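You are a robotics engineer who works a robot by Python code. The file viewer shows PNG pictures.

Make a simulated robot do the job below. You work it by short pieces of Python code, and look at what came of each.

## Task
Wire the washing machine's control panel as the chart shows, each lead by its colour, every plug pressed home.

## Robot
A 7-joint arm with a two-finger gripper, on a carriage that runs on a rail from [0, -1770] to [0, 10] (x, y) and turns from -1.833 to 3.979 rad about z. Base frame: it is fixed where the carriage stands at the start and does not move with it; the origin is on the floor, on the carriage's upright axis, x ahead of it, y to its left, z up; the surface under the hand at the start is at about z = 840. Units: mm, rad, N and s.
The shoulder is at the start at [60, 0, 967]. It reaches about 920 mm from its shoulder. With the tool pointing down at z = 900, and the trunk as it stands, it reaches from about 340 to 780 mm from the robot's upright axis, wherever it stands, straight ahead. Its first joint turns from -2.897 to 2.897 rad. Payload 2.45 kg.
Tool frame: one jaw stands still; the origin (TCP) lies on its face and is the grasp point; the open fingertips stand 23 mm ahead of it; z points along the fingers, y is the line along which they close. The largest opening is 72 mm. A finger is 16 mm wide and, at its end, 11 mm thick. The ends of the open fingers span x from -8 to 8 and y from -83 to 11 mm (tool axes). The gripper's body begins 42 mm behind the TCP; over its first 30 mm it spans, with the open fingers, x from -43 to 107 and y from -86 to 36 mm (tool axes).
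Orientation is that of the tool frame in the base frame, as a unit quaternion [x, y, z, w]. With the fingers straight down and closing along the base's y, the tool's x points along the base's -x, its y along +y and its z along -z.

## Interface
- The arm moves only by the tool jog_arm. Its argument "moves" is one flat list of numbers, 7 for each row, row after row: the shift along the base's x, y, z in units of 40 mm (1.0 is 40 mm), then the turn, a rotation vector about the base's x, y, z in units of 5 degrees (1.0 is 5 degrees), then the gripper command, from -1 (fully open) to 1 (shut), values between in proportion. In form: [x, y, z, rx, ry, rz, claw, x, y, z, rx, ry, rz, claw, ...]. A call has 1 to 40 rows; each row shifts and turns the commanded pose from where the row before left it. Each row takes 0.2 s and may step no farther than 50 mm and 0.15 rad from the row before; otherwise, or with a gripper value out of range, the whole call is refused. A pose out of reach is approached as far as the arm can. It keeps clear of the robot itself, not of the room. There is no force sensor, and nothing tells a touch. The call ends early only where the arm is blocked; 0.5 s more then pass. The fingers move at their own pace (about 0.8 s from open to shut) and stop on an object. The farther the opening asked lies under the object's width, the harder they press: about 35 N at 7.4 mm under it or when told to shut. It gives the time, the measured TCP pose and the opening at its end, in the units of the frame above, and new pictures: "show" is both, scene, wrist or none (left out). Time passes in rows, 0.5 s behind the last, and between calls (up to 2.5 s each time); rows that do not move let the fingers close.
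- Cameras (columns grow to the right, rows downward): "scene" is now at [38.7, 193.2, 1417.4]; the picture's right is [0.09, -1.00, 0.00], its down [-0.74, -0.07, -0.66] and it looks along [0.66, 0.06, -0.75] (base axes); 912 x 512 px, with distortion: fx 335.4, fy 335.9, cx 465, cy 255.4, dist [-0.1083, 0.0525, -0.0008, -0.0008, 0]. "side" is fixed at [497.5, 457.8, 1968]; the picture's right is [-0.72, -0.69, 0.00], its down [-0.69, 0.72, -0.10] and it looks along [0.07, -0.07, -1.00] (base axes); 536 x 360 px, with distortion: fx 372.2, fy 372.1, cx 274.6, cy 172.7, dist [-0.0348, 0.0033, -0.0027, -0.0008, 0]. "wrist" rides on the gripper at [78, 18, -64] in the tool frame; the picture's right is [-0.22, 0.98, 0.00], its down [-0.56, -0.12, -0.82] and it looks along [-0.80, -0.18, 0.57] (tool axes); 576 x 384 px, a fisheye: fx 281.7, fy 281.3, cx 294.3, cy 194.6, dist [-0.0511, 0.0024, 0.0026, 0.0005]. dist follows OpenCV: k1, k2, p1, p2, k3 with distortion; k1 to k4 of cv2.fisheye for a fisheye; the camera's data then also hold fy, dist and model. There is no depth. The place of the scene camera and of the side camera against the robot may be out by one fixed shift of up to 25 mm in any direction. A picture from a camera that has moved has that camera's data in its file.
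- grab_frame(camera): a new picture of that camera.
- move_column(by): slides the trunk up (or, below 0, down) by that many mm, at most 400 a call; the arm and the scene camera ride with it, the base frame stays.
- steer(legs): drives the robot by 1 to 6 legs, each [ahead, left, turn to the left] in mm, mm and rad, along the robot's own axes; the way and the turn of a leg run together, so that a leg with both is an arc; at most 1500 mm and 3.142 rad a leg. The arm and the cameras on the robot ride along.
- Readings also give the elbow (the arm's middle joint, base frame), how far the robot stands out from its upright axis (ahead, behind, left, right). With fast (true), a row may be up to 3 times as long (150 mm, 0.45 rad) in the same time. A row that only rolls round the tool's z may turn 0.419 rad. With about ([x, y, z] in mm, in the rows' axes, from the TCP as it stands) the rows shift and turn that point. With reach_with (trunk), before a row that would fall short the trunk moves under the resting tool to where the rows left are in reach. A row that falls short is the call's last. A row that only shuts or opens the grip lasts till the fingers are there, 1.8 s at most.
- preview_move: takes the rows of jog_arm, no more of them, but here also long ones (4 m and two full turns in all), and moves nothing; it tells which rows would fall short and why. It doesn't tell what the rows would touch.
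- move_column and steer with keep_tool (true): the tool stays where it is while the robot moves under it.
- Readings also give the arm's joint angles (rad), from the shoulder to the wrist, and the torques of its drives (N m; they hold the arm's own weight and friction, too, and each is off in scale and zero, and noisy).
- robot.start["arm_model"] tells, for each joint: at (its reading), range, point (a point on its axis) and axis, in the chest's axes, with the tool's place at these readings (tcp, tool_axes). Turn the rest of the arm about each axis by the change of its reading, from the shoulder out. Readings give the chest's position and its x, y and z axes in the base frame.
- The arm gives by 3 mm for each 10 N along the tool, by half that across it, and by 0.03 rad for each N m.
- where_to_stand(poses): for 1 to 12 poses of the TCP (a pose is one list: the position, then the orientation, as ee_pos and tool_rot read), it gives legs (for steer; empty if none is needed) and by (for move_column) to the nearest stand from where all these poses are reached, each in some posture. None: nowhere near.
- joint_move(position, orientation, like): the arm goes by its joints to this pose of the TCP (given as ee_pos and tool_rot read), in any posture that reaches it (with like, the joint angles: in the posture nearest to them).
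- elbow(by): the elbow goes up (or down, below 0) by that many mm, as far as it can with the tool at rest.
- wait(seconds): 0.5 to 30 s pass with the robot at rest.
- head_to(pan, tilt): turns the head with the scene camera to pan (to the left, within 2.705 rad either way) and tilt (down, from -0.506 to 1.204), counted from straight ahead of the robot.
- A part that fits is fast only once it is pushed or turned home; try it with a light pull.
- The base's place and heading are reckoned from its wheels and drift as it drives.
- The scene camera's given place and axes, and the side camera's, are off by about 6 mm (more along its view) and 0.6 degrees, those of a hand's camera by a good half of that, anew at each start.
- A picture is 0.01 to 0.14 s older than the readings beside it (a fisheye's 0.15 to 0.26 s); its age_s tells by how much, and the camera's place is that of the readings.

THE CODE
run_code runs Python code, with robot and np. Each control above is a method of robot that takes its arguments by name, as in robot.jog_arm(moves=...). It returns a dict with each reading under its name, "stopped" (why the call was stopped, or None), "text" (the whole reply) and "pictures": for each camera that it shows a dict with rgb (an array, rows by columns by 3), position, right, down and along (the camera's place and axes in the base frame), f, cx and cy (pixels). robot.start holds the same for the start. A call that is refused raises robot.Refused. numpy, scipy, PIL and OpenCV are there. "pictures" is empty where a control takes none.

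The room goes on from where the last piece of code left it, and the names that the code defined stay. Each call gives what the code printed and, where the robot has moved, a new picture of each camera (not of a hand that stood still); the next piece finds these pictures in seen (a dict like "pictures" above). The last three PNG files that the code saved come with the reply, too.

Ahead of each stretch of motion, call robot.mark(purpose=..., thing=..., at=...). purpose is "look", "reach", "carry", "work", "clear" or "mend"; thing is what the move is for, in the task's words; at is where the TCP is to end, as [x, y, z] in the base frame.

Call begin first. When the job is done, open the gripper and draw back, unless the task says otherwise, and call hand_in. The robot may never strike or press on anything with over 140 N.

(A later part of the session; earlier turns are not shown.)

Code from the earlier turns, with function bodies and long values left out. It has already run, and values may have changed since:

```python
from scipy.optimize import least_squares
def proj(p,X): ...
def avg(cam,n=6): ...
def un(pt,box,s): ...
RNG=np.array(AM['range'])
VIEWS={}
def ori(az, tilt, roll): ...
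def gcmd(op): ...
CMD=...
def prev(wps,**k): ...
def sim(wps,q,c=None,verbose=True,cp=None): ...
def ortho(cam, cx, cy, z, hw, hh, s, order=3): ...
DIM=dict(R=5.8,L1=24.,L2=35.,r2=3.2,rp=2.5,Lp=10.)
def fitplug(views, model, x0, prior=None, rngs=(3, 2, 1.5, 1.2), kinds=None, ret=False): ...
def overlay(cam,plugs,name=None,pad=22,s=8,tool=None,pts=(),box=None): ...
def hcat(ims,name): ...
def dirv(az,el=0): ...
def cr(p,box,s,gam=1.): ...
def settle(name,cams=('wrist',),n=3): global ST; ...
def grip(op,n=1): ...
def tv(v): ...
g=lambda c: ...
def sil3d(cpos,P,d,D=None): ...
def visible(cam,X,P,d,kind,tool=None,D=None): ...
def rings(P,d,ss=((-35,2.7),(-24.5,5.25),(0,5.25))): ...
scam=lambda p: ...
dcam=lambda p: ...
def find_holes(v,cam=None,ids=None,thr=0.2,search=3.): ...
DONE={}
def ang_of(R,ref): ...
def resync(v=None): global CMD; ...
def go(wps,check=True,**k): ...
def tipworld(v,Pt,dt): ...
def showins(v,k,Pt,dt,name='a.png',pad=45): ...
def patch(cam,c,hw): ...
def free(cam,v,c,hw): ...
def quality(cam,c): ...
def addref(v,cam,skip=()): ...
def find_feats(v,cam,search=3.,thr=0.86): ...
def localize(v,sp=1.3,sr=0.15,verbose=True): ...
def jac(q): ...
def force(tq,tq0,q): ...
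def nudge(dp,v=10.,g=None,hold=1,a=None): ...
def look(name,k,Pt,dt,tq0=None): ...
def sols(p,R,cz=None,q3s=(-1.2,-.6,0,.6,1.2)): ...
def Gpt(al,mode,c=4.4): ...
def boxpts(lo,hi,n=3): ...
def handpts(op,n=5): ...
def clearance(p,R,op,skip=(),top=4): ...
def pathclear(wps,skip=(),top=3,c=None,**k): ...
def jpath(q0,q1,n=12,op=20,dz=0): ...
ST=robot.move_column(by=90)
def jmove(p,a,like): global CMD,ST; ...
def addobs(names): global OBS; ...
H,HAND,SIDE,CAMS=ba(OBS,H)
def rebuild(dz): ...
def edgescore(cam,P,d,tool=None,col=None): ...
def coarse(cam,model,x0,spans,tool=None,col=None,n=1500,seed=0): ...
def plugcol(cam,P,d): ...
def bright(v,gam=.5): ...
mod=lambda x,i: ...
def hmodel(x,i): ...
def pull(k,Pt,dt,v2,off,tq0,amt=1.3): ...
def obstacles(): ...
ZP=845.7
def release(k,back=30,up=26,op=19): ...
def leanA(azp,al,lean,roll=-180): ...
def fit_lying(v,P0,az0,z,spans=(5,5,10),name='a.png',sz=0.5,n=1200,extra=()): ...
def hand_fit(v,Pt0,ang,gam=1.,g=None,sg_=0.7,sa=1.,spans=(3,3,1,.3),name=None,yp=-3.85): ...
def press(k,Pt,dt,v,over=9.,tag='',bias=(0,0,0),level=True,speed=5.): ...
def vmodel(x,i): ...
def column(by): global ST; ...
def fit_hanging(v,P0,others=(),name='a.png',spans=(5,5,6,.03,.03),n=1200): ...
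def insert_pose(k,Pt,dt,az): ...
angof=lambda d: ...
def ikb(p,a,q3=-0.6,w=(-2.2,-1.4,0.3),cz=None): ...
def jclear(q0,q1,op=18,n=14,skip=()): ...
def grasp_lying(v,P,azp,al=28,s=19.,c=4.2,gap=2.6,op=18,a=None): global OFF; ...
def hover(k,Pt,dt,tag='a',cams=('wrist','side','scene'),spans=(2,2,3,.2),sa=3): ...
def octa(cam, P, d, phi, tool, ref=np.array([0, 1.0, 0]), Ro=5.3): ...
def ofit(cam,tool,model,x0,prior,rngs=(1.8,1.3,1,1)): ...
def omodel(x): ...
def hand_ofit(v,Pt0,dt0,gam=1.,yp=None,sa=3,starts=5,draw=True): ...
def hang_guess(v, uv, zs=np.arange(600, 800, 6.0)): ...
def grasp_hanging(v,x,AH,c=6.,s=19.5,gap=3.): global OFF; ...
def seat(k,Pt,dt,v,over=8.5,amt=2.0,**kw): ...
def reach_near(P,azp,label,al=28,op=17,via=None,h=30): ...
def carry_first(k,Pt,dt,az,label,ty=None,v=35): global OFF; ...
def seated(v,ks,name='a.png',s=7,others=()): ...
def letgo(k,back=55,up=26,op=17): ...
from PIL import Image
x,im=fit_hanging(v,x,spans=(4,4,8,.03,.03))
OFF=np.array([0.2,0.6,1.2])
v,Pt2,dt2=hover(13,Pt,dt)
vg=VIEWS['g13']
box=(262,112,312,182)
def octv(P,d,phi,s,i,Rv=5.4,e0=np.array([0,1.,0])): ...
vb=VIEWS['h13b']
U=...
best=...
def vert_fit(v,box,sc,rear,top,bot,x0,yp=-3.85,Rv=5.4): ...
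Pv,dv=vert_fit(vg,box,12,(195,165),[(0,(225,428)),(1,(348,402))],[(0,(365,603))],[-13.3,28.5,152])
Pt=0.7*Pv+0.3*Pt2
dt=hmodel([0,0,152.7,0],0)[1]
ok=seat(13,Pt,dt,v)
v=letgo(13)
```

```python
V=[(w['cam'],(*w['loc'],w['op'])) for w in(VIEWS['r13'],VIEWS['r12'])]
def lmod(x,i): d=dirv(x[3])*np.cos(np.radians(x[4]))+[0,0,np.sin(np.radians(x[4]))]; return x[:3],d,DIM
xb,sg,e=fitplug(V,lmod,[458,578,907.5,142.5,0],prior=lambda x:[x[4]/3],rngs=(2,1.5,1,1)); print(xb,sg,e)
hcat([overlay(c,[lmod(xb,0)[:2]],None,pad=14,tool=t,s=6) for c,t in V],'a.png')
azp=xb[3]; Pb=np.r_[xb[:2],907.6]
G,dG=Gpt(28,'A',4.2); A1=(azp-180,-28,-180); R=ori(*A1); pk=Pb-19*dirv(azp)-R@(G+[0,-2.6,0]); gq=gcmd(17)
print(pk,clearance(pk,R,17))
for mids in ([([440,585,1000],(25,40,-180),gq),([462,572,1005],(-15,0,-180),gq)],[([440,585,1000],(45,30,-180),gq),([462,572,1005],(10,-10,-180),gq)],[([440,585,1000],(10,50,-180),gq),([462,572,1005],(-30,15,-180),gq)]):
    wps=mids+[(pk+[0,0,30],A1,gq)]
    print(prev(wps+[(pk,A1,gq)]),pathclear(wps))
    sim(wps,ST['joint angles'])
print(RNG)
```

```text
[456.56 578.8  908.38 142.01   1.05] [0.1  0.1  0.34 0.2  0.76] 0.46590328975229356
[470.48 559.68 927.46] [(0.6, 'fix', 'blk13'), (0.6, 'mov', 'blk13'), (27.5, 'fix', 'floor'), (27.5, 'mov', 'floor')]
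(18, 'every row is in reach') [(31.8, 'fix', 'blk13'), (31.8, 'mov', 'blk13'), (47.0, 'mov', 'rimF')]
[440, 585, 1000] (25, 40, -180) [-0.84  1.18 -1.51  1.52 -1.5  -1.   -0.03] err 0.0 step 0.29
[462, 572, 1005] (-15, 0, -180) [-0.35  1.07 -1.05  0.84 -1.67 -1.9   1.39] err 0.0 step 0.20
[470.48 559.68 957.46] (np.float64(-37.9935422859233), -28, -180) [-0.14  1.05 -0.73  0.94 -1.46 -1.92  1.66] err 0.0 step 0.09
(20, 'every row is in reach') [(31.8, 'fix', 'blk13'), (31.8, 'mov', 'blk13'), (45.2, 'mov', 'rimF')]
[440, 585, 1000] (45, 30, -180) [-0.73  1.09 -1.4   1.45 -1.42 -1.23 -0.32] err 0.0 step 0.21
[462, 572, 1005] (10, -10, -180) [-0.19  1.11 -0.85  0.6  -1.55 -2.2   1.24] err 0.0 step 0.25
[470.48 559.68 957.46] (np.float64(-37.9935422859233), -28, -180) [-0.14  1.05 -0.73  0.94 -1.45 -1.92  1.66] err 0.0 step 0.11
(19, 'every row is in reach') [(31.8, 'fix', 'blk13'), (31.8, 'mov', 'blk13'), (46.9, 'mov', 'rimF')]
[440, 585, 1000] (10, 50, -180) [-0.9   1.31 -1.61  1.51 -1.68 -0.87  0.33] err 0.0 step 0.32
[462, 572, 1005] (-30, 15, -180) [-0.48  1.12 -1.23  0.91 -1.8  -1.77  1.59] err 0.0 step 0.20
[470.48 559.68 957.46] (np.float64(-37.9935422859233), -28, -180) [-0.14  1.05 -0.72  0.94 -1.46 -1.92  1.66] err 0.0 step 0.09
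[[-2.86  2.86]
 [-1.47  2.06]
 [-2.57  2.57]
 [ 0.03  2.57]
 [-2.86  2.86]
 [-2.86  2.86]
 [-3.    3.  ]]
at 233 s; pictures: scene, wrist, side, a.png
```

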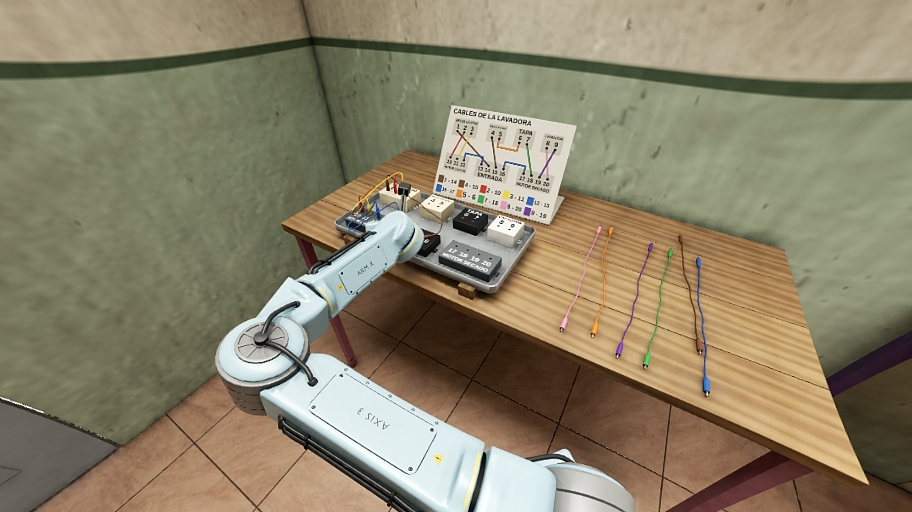

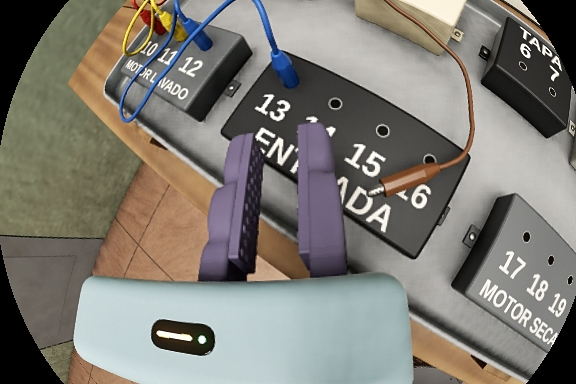

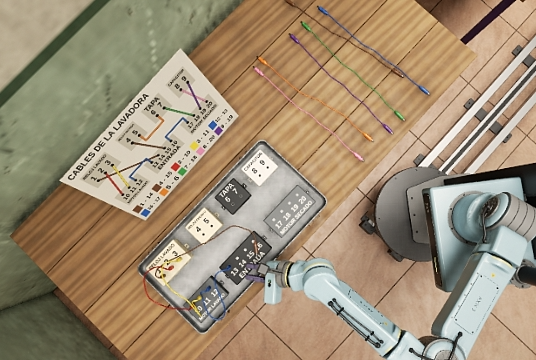

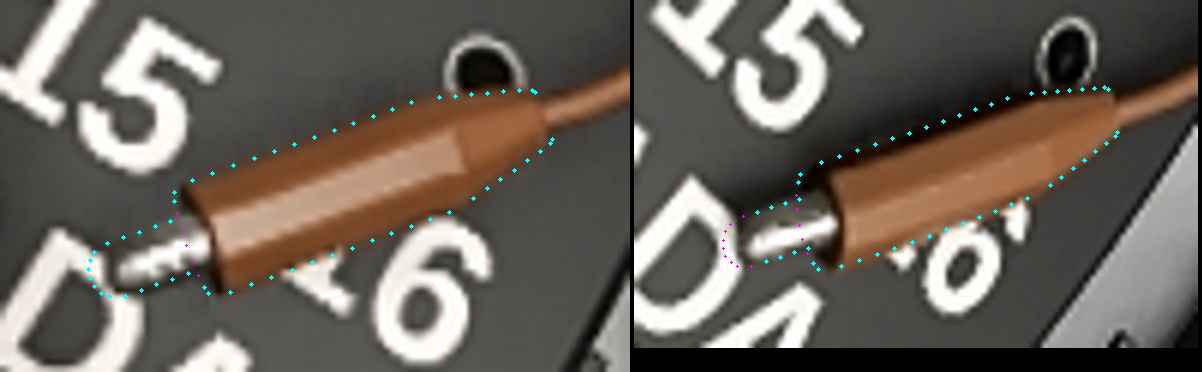

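```python
Pb=np.array([457.6,577.9,907.6]); pk=Pb-19*dirv(azp)-R@(G+[0,-2.6,0])
robot.mark(purpose="mend",thing="brown plug that came out of socket 14",at=[float(a) for a in pk])
wps=[([440,585,1000],(25,40,-180),gq),([462,572,1005],(-15,0,-180),gq),(pk+[0,0,28]-OFF,A1,gq)]
go(wps,v=40)
v=settle('b14',('wrist',)); localize(v)
Pb,azp,im=fit_lying(v,Pb,azp,907.7,spans=(3,3,5),name='a.png')
```

```text
t 236.5 n 17 pos [473.5 558.8 955.1] err [2.18 0.62 0.84] rot err [-0.03 -0.07 -0.15] op 17.2 q [-0.16  1.08 -0.81  0.93 -1.36 -1.97  1.68] chestz 983.7
feats 11 holes [4, 14, 15, 16] rms 0.12 true [473.78 559.14 955.18] +- [0.13 0.11 0.09] true-cmd [2.47 0.96 0.92] [ 0.01 -0.06 -0.01] true-read [ 0.48  0.24 -0.02]
plug [454.49 580.34 143.25 908.29] [0.48 0.53 0.26 0.39] rms 0.41 score 14.8
at 237 s; pictures: scene, wrist, side, a.png
```

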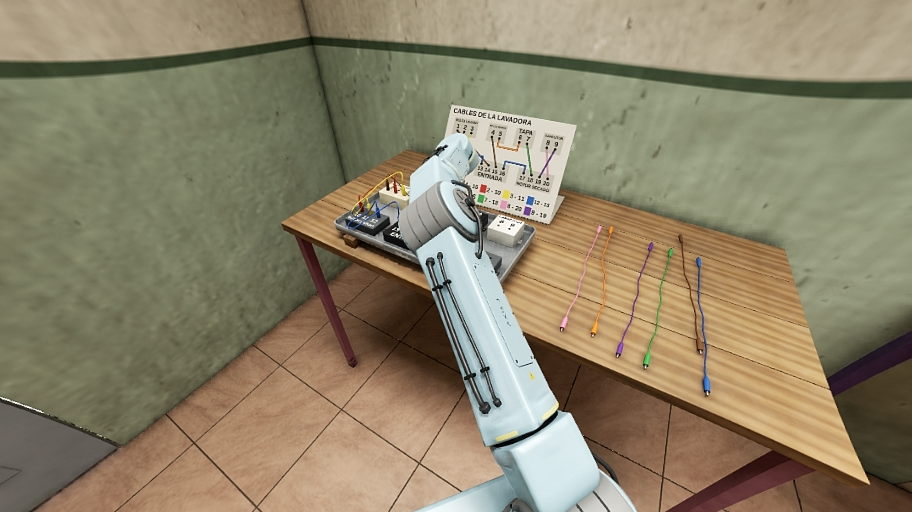

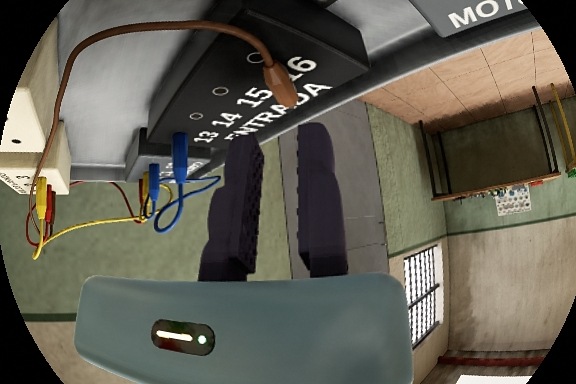

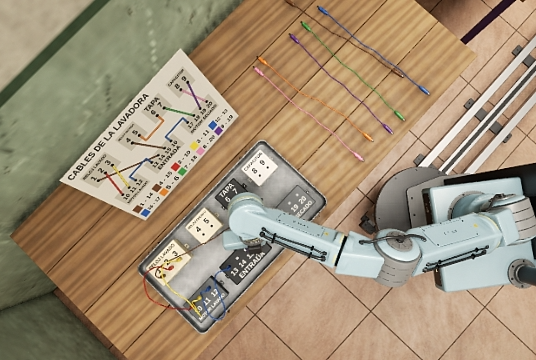

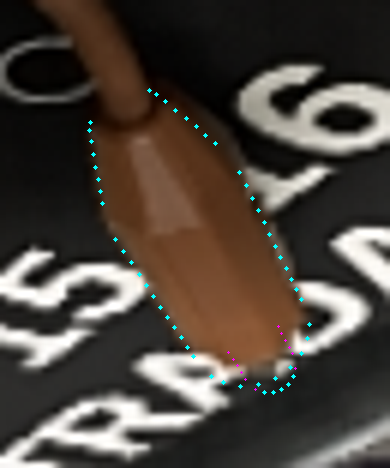

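```python
V=[(w['cam'],(*w['loc'],w['op'])) for w in(VIEWS['b14'],VIEWS['r13'])]
xb,sg,e=fitplug(V,lmod,[457.8,577.7,907.8,142.8,0],prior=lambda x:[x[4]/1.5,(x[2]-907.8)/.5],rngs=(1.2,1,1),kinds=['side','taper','rear']); print(xb,sg,e)
hcat([overlay(c,[lmod(xb,0)[:2]],None,pad=14,tool=t,s=7) for c,t in V],'a.png')
```

```text
[456.13 578.69 909.17 143.09   2.26] [0.13 0.13 0.53 0.25 1.04] 0.3841380061983186
at 237 s; pictures: a.png
```

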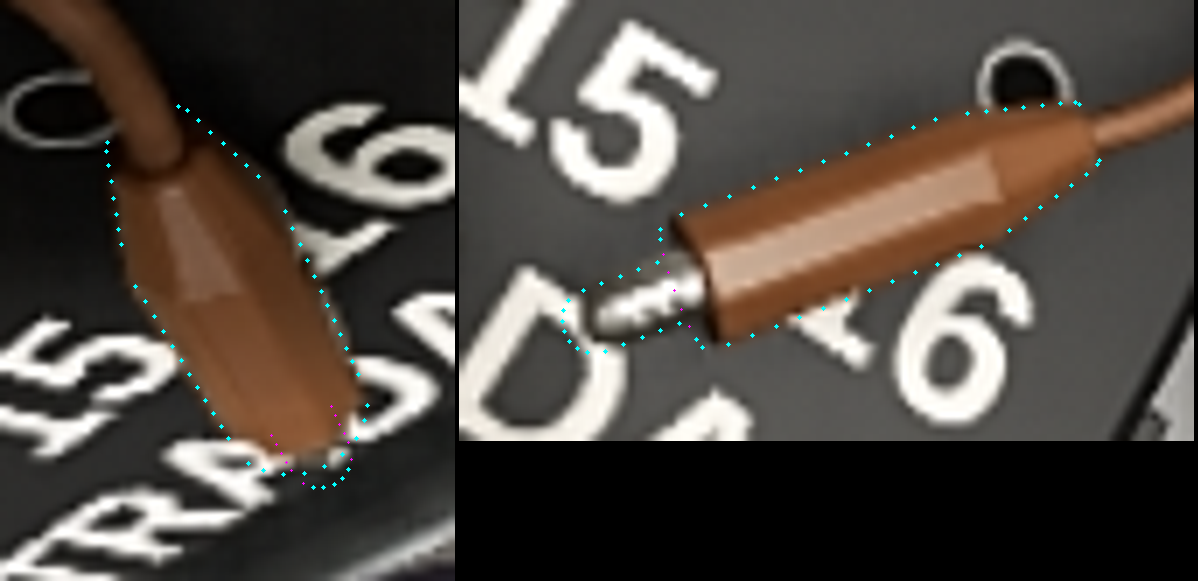

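```python
v=VIEWS['b14']; Pb=np.array([457.3,577.9,907.7]); azp=143.
Pt0,dG=grasp_lying(v,Pb,azp,op=17,c=4.2)
v=settle('g14',('wrist',)); localize(v); p,Rr=v['loc']; print('expected',Pt0,angof(dG),'from loc',Rr.T@(Pb-p))
Pt,dt,im=hand_fit(v,Pt0,152,gam=.6,name='a.png')
```

```text
grasp [471.54 559.03 927.56] [(0.7, 'fix', 'blk13'), (0.7, 'mov', 'blk13'), (27.6, 'fix', 'floor')]
t 238.2 n 5 pos [469.9 559.1 928.5] err [0.82 1.04 1.85] rot err [-0.02 -0.04 -0.13] op 17.2 q [-0.18  1.11 -0.82  0.97 -1.36 -1.93  1.6 ] chestz 983.7
opening 9.0 None
feats 3 holes [] rms 0.38 true [470.91 559.18 927.71] +- [0.62 0.13 0.38] true-cmd [1.83 1.11 1.06] [-0.01 -0.02 -0.04] true-read [ 1.01  0.08 -0.79]
expected [-10.75  -3.9   28.21] 152.0 from loc [-10.17  -6.75  28.06]
in hand [ -6.51  23.62 149.61  -2.25] [0.74 0.73 0.43 0.25] rms 0.45 g 17.80 shoulder beyond pad -1.0
at 240 s; pictures: scene, wrist, side, a.png
```

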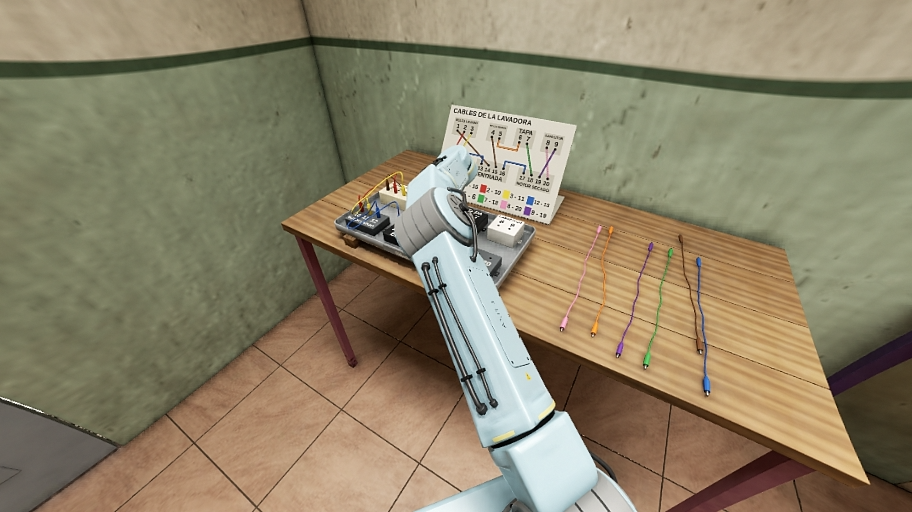

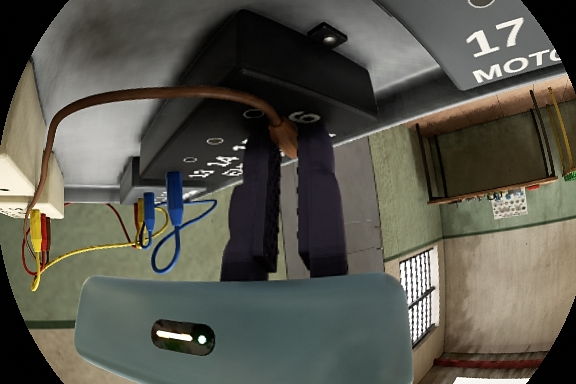

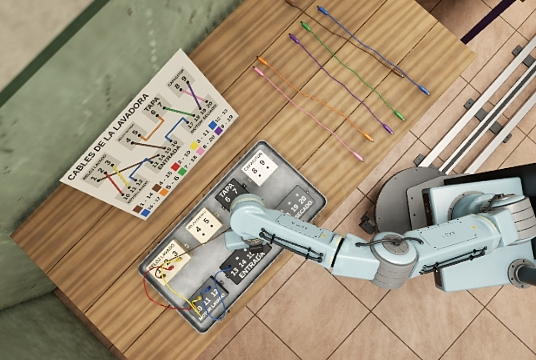

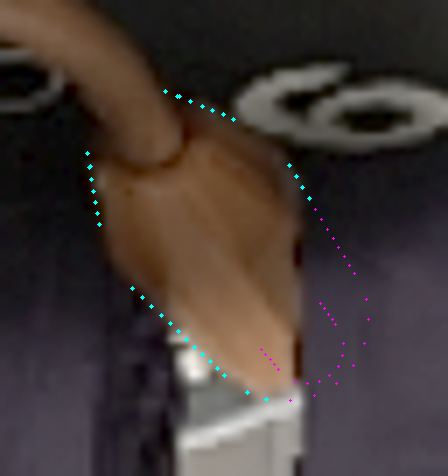

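```python
Pt=np.array([-10.5,-3.8,28.15]); dt=dG.copy()
c_,t_=tv(v); overlay(bright(v,.6),[(Pt,dt)],'b.png',tool=t_,pad=12,s=7)
OFF=np.array([1.2,0.7,0.9]); home,AI=insert_pose(14,Pt,dt,40); print(home,AI,clearance(home,ori(*AI),9,top=4))
p=CMD['p']
wps=[(p+[0,6,40],(-33,-22,-180),1),([468,582,1003],(-8,8,-180),1),([462,596,1000],(26,45,-180),1),(home+[-3,-2,45],(38,60,-180),1),(home+[0,0,24]-OFF,AI,1)]
print(prev(wps+[(home-[0,0,9],AI,1)],v=30),pathclear(wps[1:],c=dict(p=wps[0][0],R=ori(*wps[0][1]),g=1,a=np.array(wps[0][1]))))
for w_ in wps:
    rr=np.array(w_[0])+ori(*w_[1])@(Pt-35*dt); print(rr,np.linalg.norm(rr-[605,728,925]))
```

```text
[473.6 611.  925.3] (40, np.float64(62.0), -180) [(4.6, 'fix', 'blk13'), (4.6, 'mov', 'blk13'), (10.8, 'box', 'blk13'), (12.7, 'mov', 'plug13')]
(19, 'every row is in reach') [(14.4, 'mov', 'plug13'), (28.6, 'fix', 'blk13'), (28.6, 'mov', 'blk13')]
[483.33 559.34 948.14] 209.25001712157678
[490.15 582.72 994.24] 197.70858174421892
[ 480.75  609.37 1006.14] 189.98610242483684
[484.3  624.52 982.11] 168.93152223375344
[485.22 626.02 960.92] 161.35773179298494
at 240 s; pictures: scene, wrist, side, b.png
```

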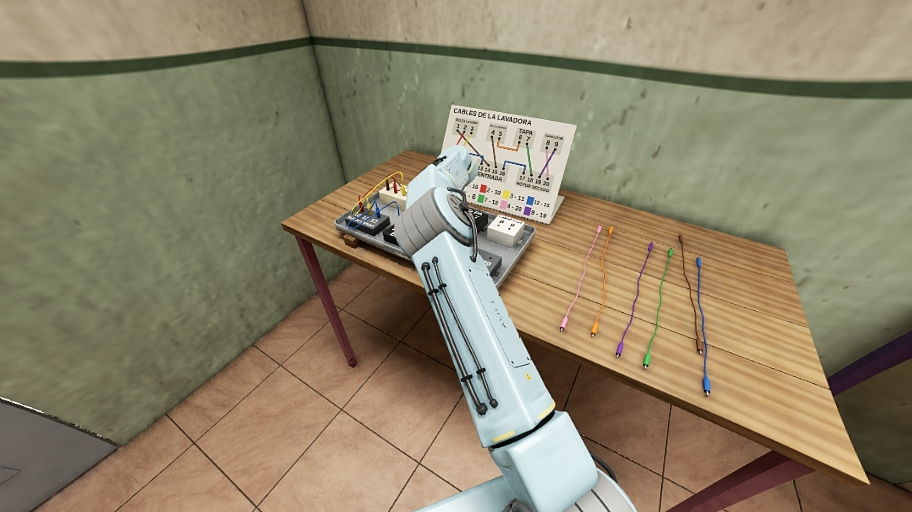

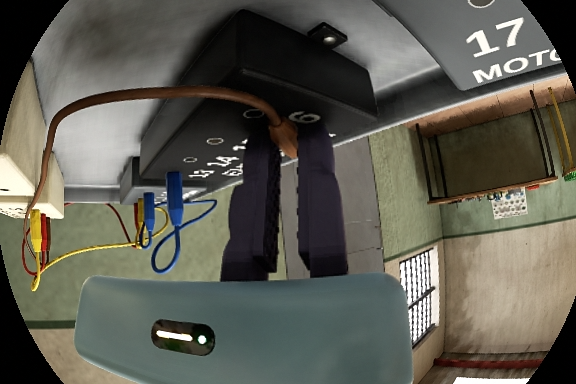

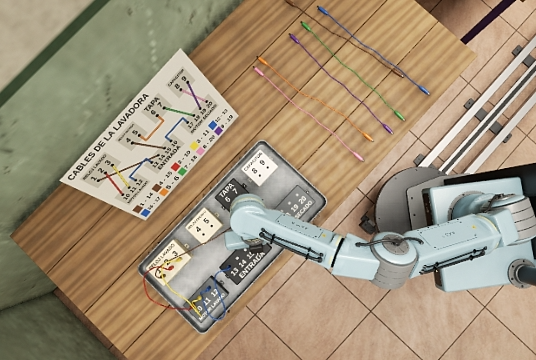

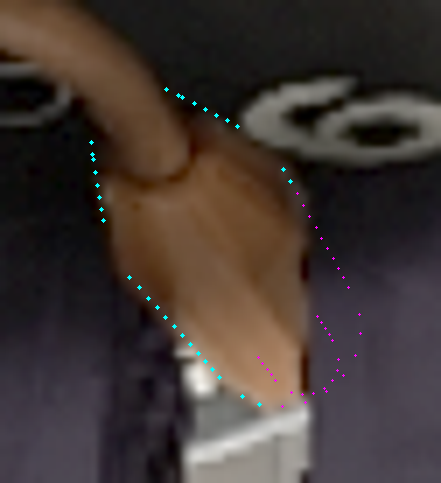

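```python
robot.mark(purpose="mend",thing="brown plug back to socket 14",at=[float(a) for a in home])
go(wps,v=30)
v,Pt2,dt2=hover(14,Pt,dt)
Image.fromarray(cr(v['pics']['wrist'],(262,112,312,182),12,.7)).save('b.png')
```

```text
t 243.6 n 18 pos [472.4 610.4 950.1] err [-0.   0.1  1.7] rot err [-0.34  0.01  0.05] op 9.0 q [-0.8   1.27 -1.36  1.66 -0.63 -0.73 -1.08] chestz 986.7
feats 25 holes [5, 6, 7, 15, 16, 17, 18] rms 0.09 true [472.98 612.06 950.69] +- [0.07 0.08 0.08] true-cmd [0.57 1.76 2.29] [-0.29  0.03  0.07] true-read [0.58 1.66 0.49]
in hand [-12.19  28.15 154.14  -3.81] [0.78 0.78 0.62 0.26] rms 0.23 g 19.13 shoulder beyond pad 6.0
tip-hole [-1.56  0.16 13.92] axis deg [-1.66 -1.67]
at 244 s; pictures: scene, wrist, side, a.png, b.png
```

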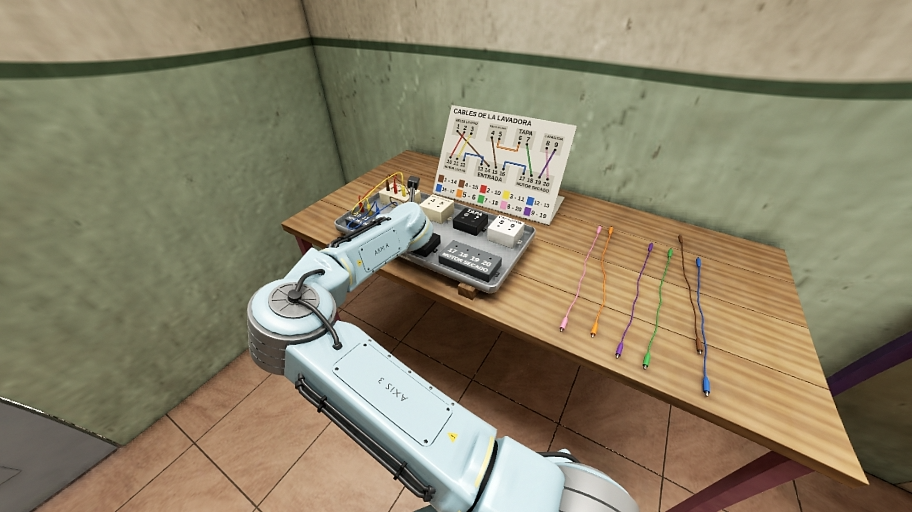

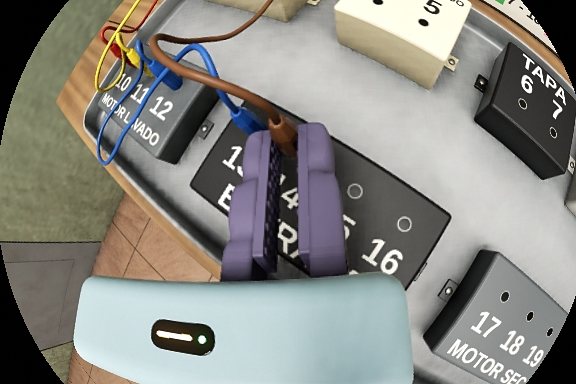

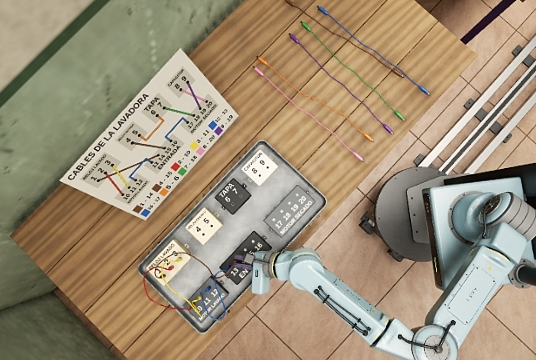

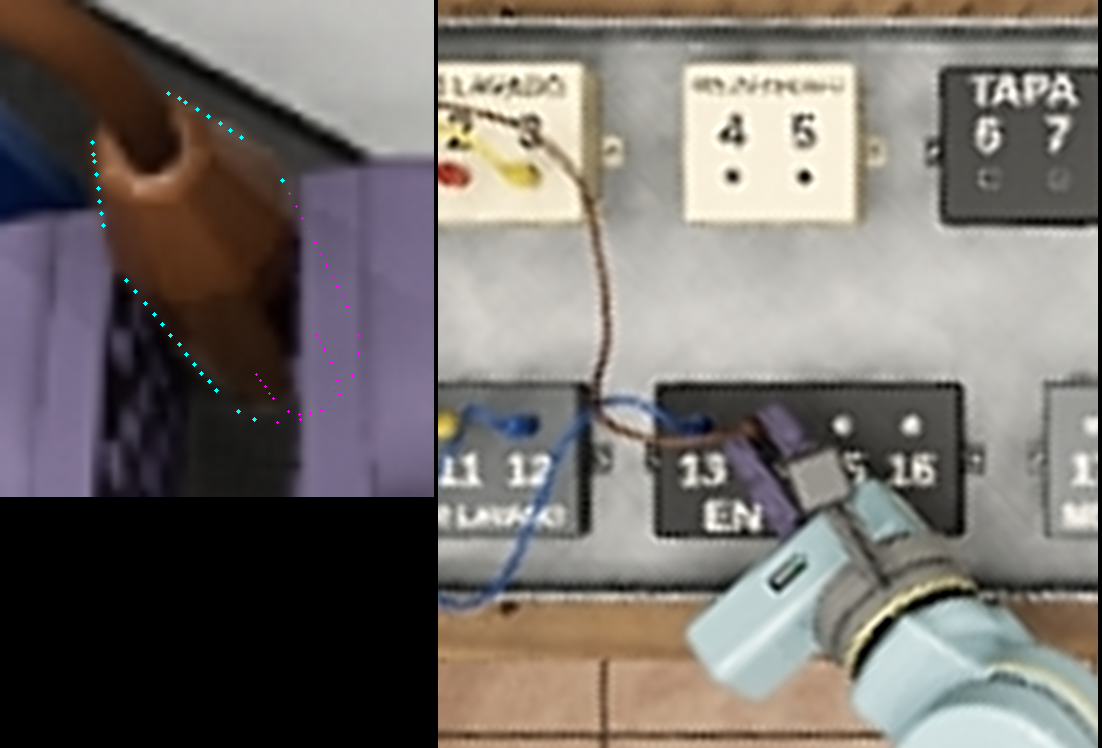

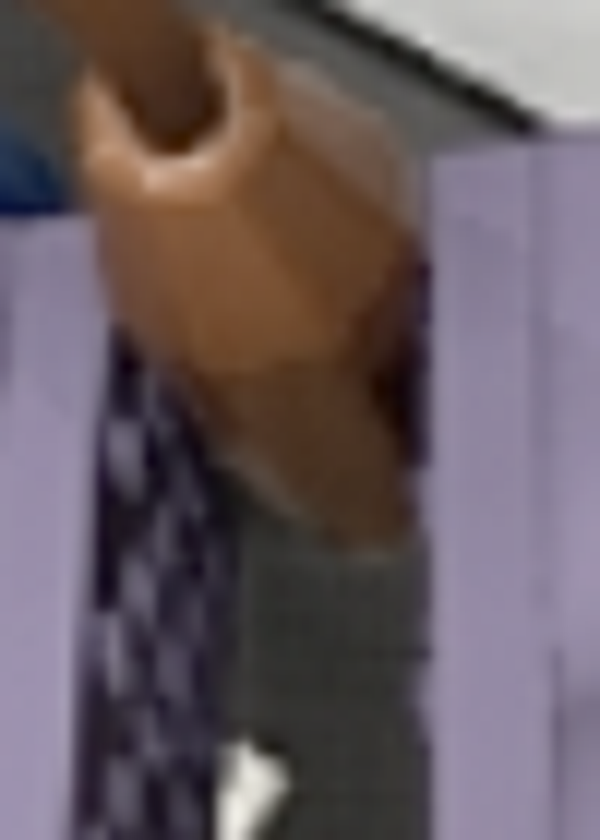

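```python
Pv,dv=vert_fit(v,box,12,(175,112),[(0,(198,375)),(1,(330,362)),(2,(415,258))],[(0,(335,550))],[-10.5,28.15,152])
for P_,d_ in((Pt2,dt2),(Pt,dt),(Pv,dv)): print(tipworld(v,P_,d_)[0]-H[14])
```

```text
vert [-11.97  29.85 151.13  -3.77   2.02] [0.75 0.69 0.48 0.19 0.02] cost 10.8 g 20.36 tip [-20.64  -3.77  34.63]
[-1.56  0.16 13.92]
[-0.66  0.91 15.4 ]
[ 0.09  1.5  13.3 ]
at 244 s; pictures: none, as the robot has not moved
```

```python
Pt=0.45*Pv+0.35*Pt+0.2*Pt2; dt=hmodel([0,0,152.,0],0)[1]
ok=seat(14,Pt,dt,v); print(ok)
```

```text
i14_p nf 14 tip-hole [  0.29   0.1  -10.9 ] axis [0.73 1.17] true-cmd [0.42 1.19 9.39] F [ 2.53  3.34 15.66] [  1.04 -17.06  -2.44  -0.44] op 9.0
   lag [-0.16 -0.57  7.1 ]
in hand [-11.8   28.16 153.45  -3.73] [0.83 0.84 0.71 0.27] rms 0.19 g 19.33 shoulder beyond pad 5.7
i14_q nf 15 tip-hole [  0.21  -0.07 -10.87] axis [-0.04  0.19] true-cmd [1.   2.13 0.78] F [ 0.22  4.21 -2.68] [  2.61 -26.17 -11.87  -2.09] op 9.0
   lag [ 0.42  0.37 -1.51]
True
at 248 s; pictures: scene, wrist, side, a.png
```

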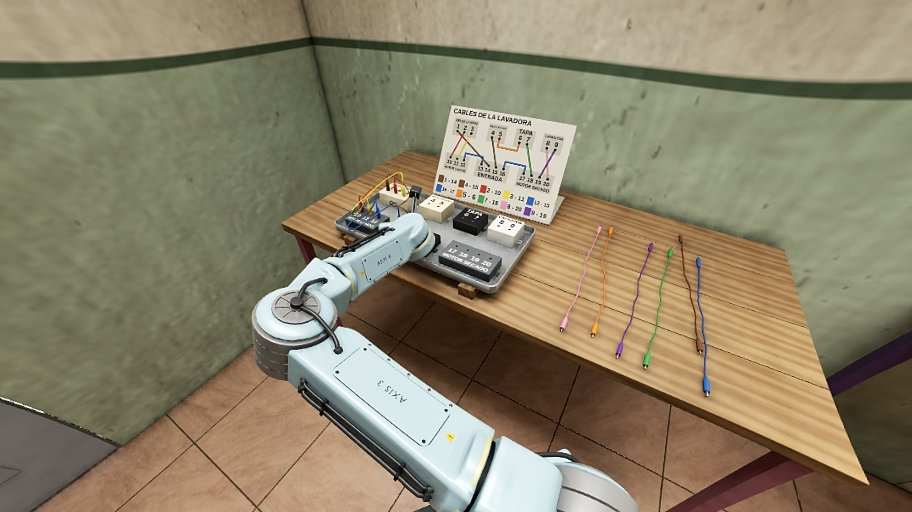

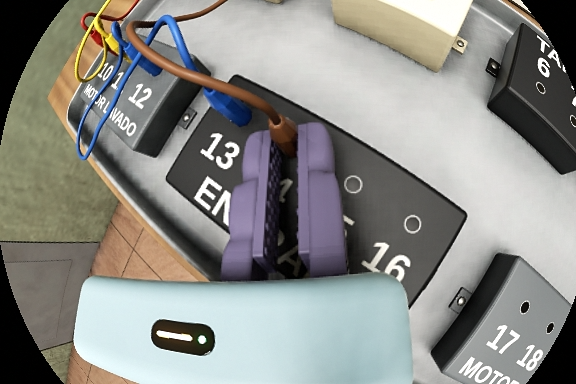

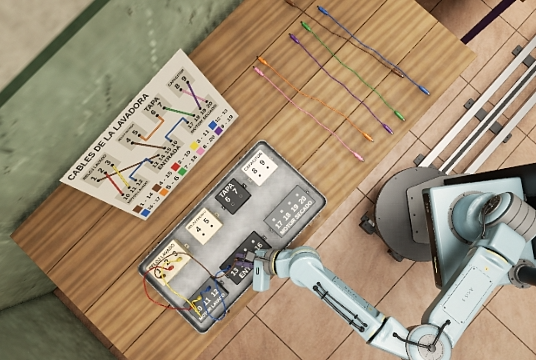

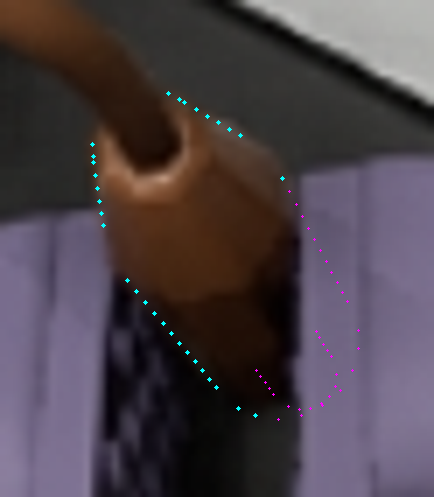

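```python
DONE[14]='brown'; v=letgo(14,op=16); seated(v,[14,13])
sc=avg('scene',4); sd=avg('side',4)
hcat([ortho(dcam(sd),470,20,845.7,180,110,4),ortho(scam(sc),470,-70,845.7,90,110,4)],'b.png')
```

```text
opening 16.1 None
t 250.3 n 4 pos [431.8 570.9 950.1] err [-0.47 -0.29  0.66] rot err [0.02 0.01 0.14] op 16.1 q [-0.91  1.26 -1.41  1.88 -0.49 -0.84 -1.16] chestz 986.5
feats 32 holes [6, 7, 15, 16, 17, 18, 19] rms 0.12 true [434.   572.35 950.34] +- [0.06 0.08 0.08] true-cmd [1.73 1.16 0.9 ] [0.03 0.01 0.18] true-read [2.2  1.35 0.24]
14 brown shoulder above block 0.14 +- 0.48 tilt [0.8 2. ] rms 0.21
13 blue shoulder above block 1.59 +- 0.36 tilt [3.8 3.7] rms 0.24
at 251 s; pictures: scene, wrist, side, a.png
```

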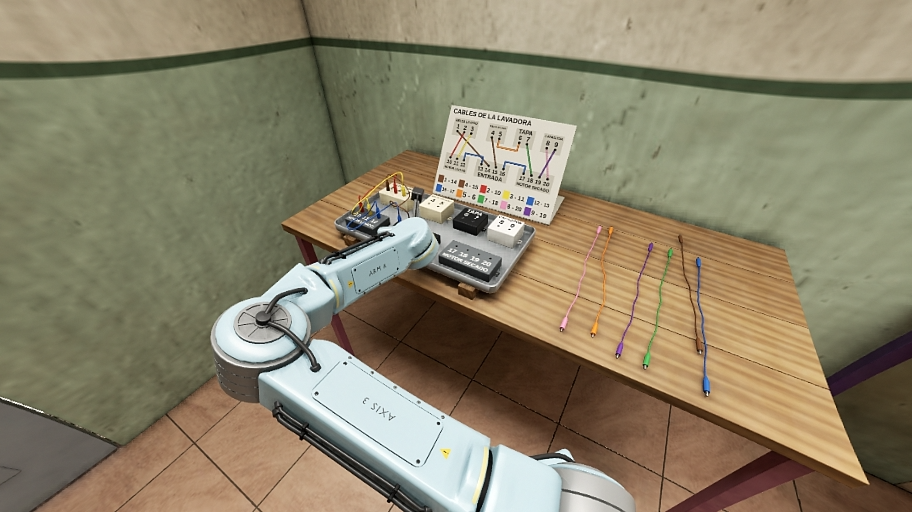

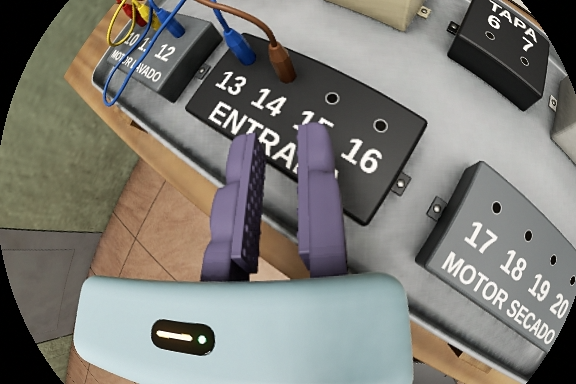

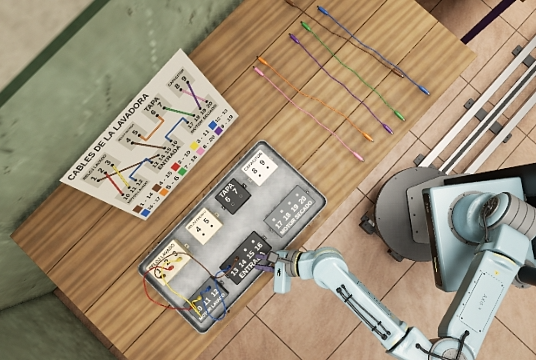

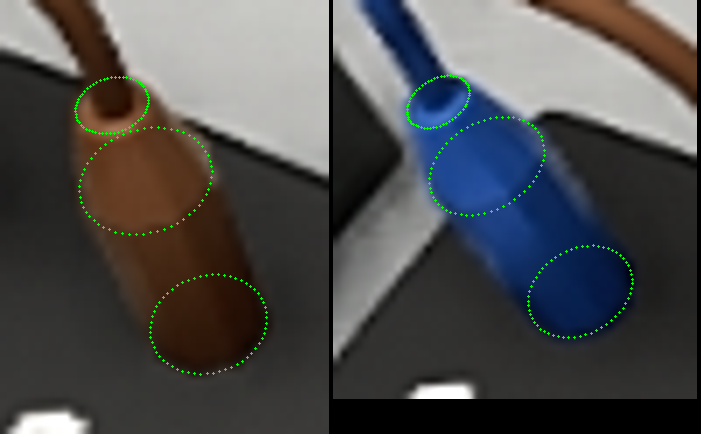

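```python
seated(VIEWS['b14'],[13,12],name='a.png',s=9,others=(VIEWS['r13'],VIEWS['r14']))
hcat([cr(VIEWS['b14']['pics']['wrist'],(140,115,205,215),8,.55),cr(VIEWS['g14']['pics']['wrist'],(135,150,200,250),8,.55)],'c.png')
hcat([ortho(dcam(sd),470,20,845.7,180,110,3.2),ortho(scam(sc),470,-70,845.7,90,110,3.2)],'d.png')
```

```text
13 blue shoulder above block 0.13 +- 0.14 tilt [1.9 0.3] rms 0.34
12 blue shoulder above block -0.14 +- 0.12 tilt [0.2 0.9] rms 0.25
at 251 s; pictures: a.png, c.png, d.png
```

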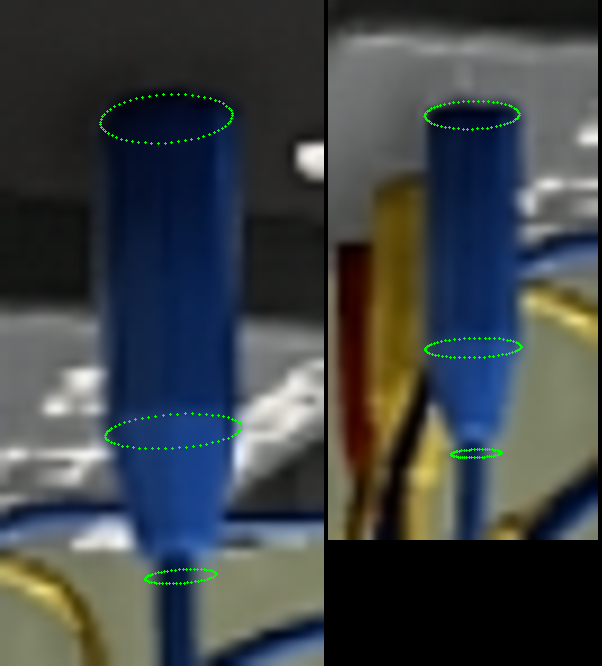

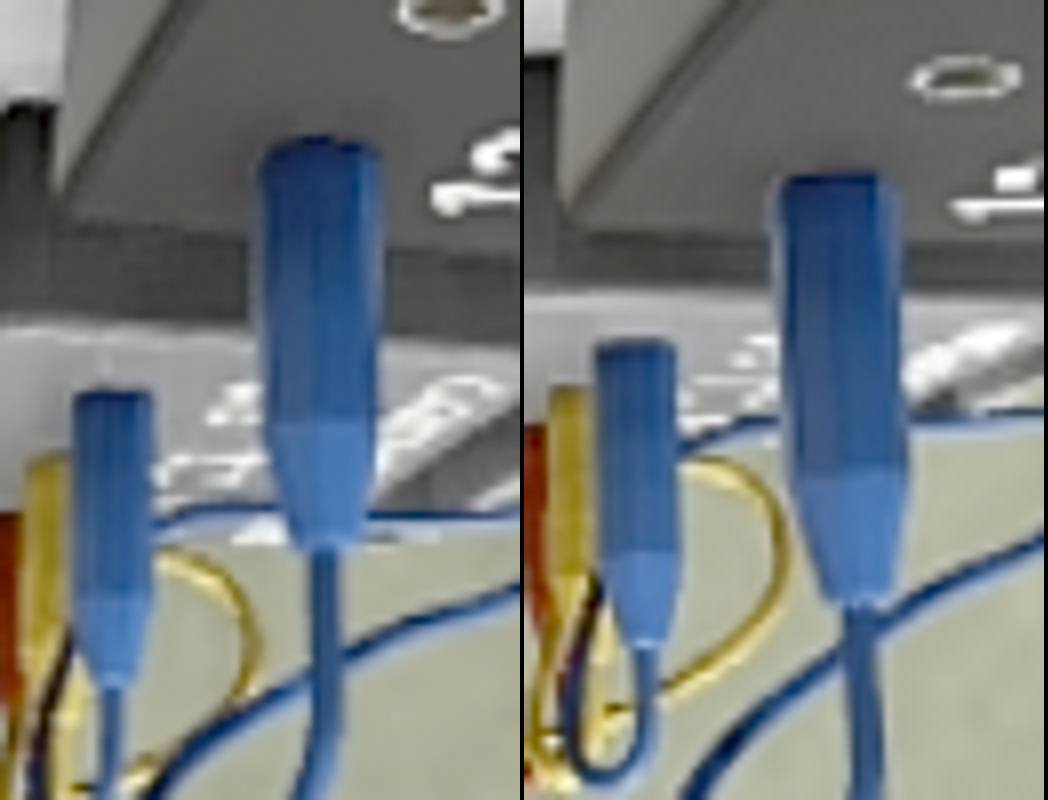

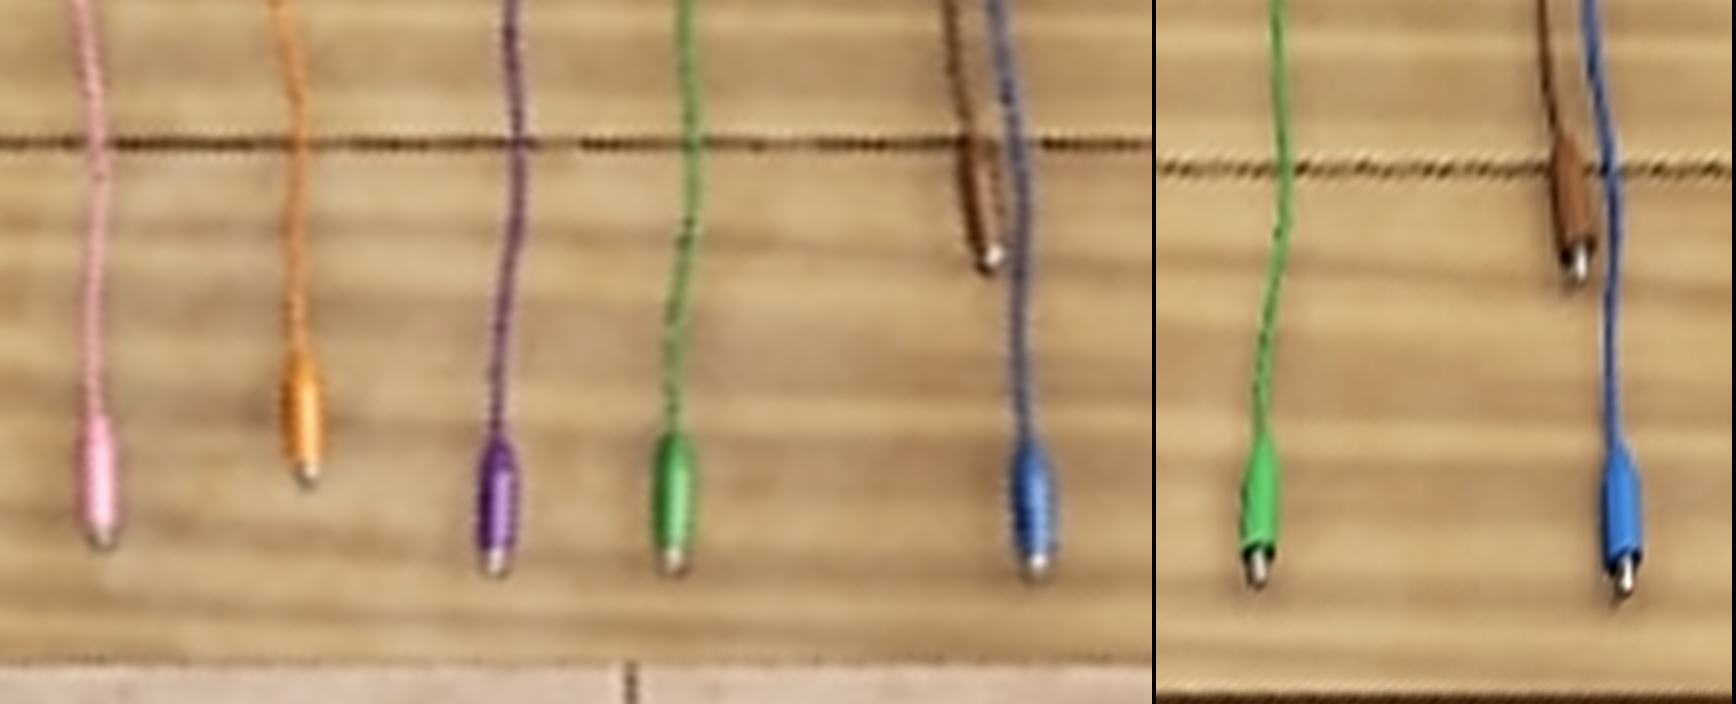

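```python
DIM.update(L2=34.3,r2=2.9)
def reach_wps(P,azp,al=28,op=17,via=None,h=30,sh=(0,0,0)):
    G,dG=Gpt(al,'A',4.2); A1=(azp-180,-al,-180); R=ori(*A1); pk=P-19*dirv(azp)-R@(G+[0,-2.6,0]); gq=gcmd(op)
    p=CMD['p']; ph=pk+[0,0,h]+np.array(sh)
    for dl in(8,16,0,25,-8):
        mids=[]
        for f,z,tl_ in via or((.35,1055,50),(.7,1030,12)):
            m=p*(1-f)+(pk+[10,0,0])*f; m[2]=z; aa=np.degrees(np.arctan2(m[1]-54,m[0]-38))+dl
            mids.append((m,(aa*(1-f*f)+A1[0]*f*f,tl_,-180),gq))
        pre=ph+[0,0,50]+(p-ph)*[.1,.1,0]
        wps=mids+[(pre,(A1[0],-al*.65,-180),gq),(ph,A1,gq)]
        t=prev(wps+[(pk,A1,gq)])
        if 'every row' in t[1]: break
        print(dl,t)
    print('dl',dl,t,pathclear(wps)); return wps,pk
Pn=np.array([503,-109.,ZP]); wps,pk=reach_wps(Pn,187.3,sh=(-18,3,0))
q=sim(wps,ST['joint angles'])
```

```text
dl 8 (21, 'every row is in reach') [(31.6, 'fix', 'table'), (31.6, 'mov', 'table'), (37.4, 'fix', 'blk13')]
[ 468.7   331.88 1055.  ] (np.float64(36.72142315537218), 50, -180) [-0.75  0.81 -1.61  2.16 -0.98 -1.12 -1.25] err 0.0 step 0.10
[ 505.14   92.56 1030.  ] (np.float64(10.063864651599992), 12, -180) [-0.17  0.8  -1.54  1.93 -1.72 -1.4  -0.6 ] err 0.0 step 0.14
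[500.76 -41.48 945.56] (7.300000000000011, -18.2, -180) [ 0.32  0.99 -1.28  1.7  -1.91 -1.69 -0.51] err 0.0 step 0.13
[ 508.38 -109.56  895.56] (7.300000000000011, -28, -180) [ 0.53  1.12 -1.17  1.55 -1.97 -1.75 -0.5 ] err 0.0 step 0.10
at 251 s; pictures: scene, wrist, side
```

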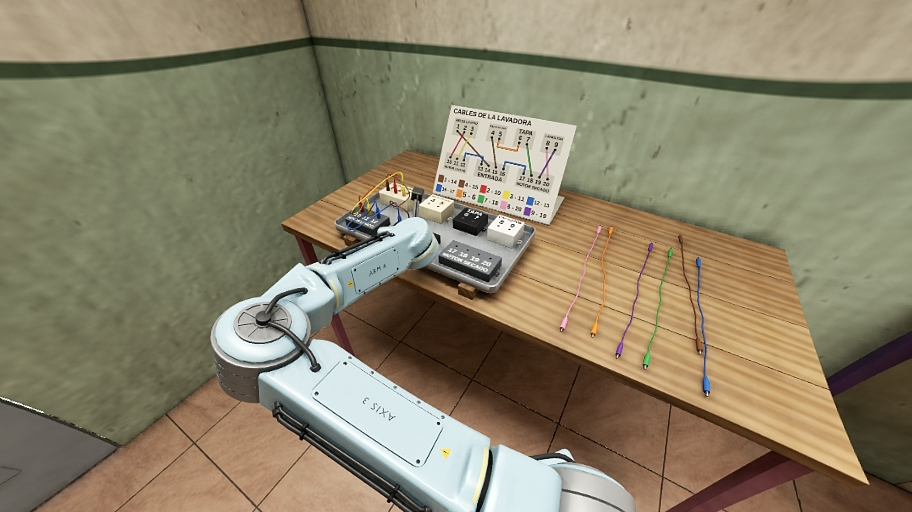

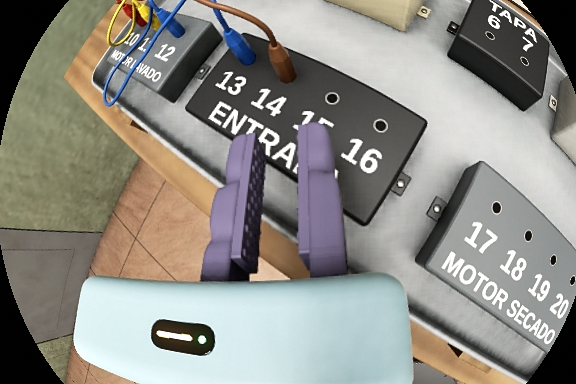

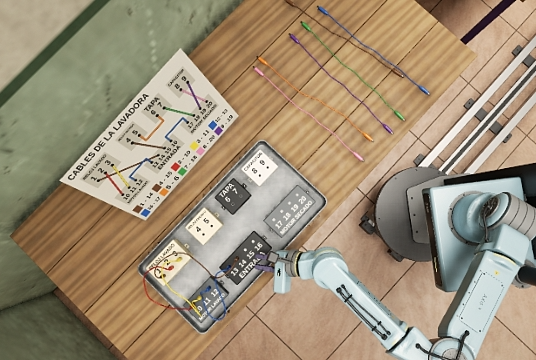

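```python
robot.mark(purpose="reach",thing="near plug of the brown lead 4-15",at=[float(a) for a in pk])
go(wps[:-1],v=45); v1=settle('n15a',('wrist',)); localize(v1)
P1,az1,im1=fit_lying(v1,Pn,187.3,ZP,spans=(6,6,8),name=None)
Image.fromarray(im1).save('a.png')
```

```text
t 254.8 n 18 pos [502.  -43.3 944.7] err [ 1.24 -1.82 -0.86] rot err [0.   0.14 0.02] op 16.1 q [ 0.3   1.05 -1.35  1.69 -1.82 -1.76 -0.53] chestz 984.3
feats 0 holes [] rms 0.00 true [502.7  -41.44 945.07] +- [1.3 1.3 1.3] true-cmd [ 1.93  0.05 -0.49] [ 0.08  0.16 -0.11] true-read [0.4  1.56 0.27]
plug [ 496.48 -115.68  185.69  845.46] [0.58 0.35 0.81 0.62] rms 0.47 score 8.2
at 255 s; pictures: scene, wrist, side, a.png
```

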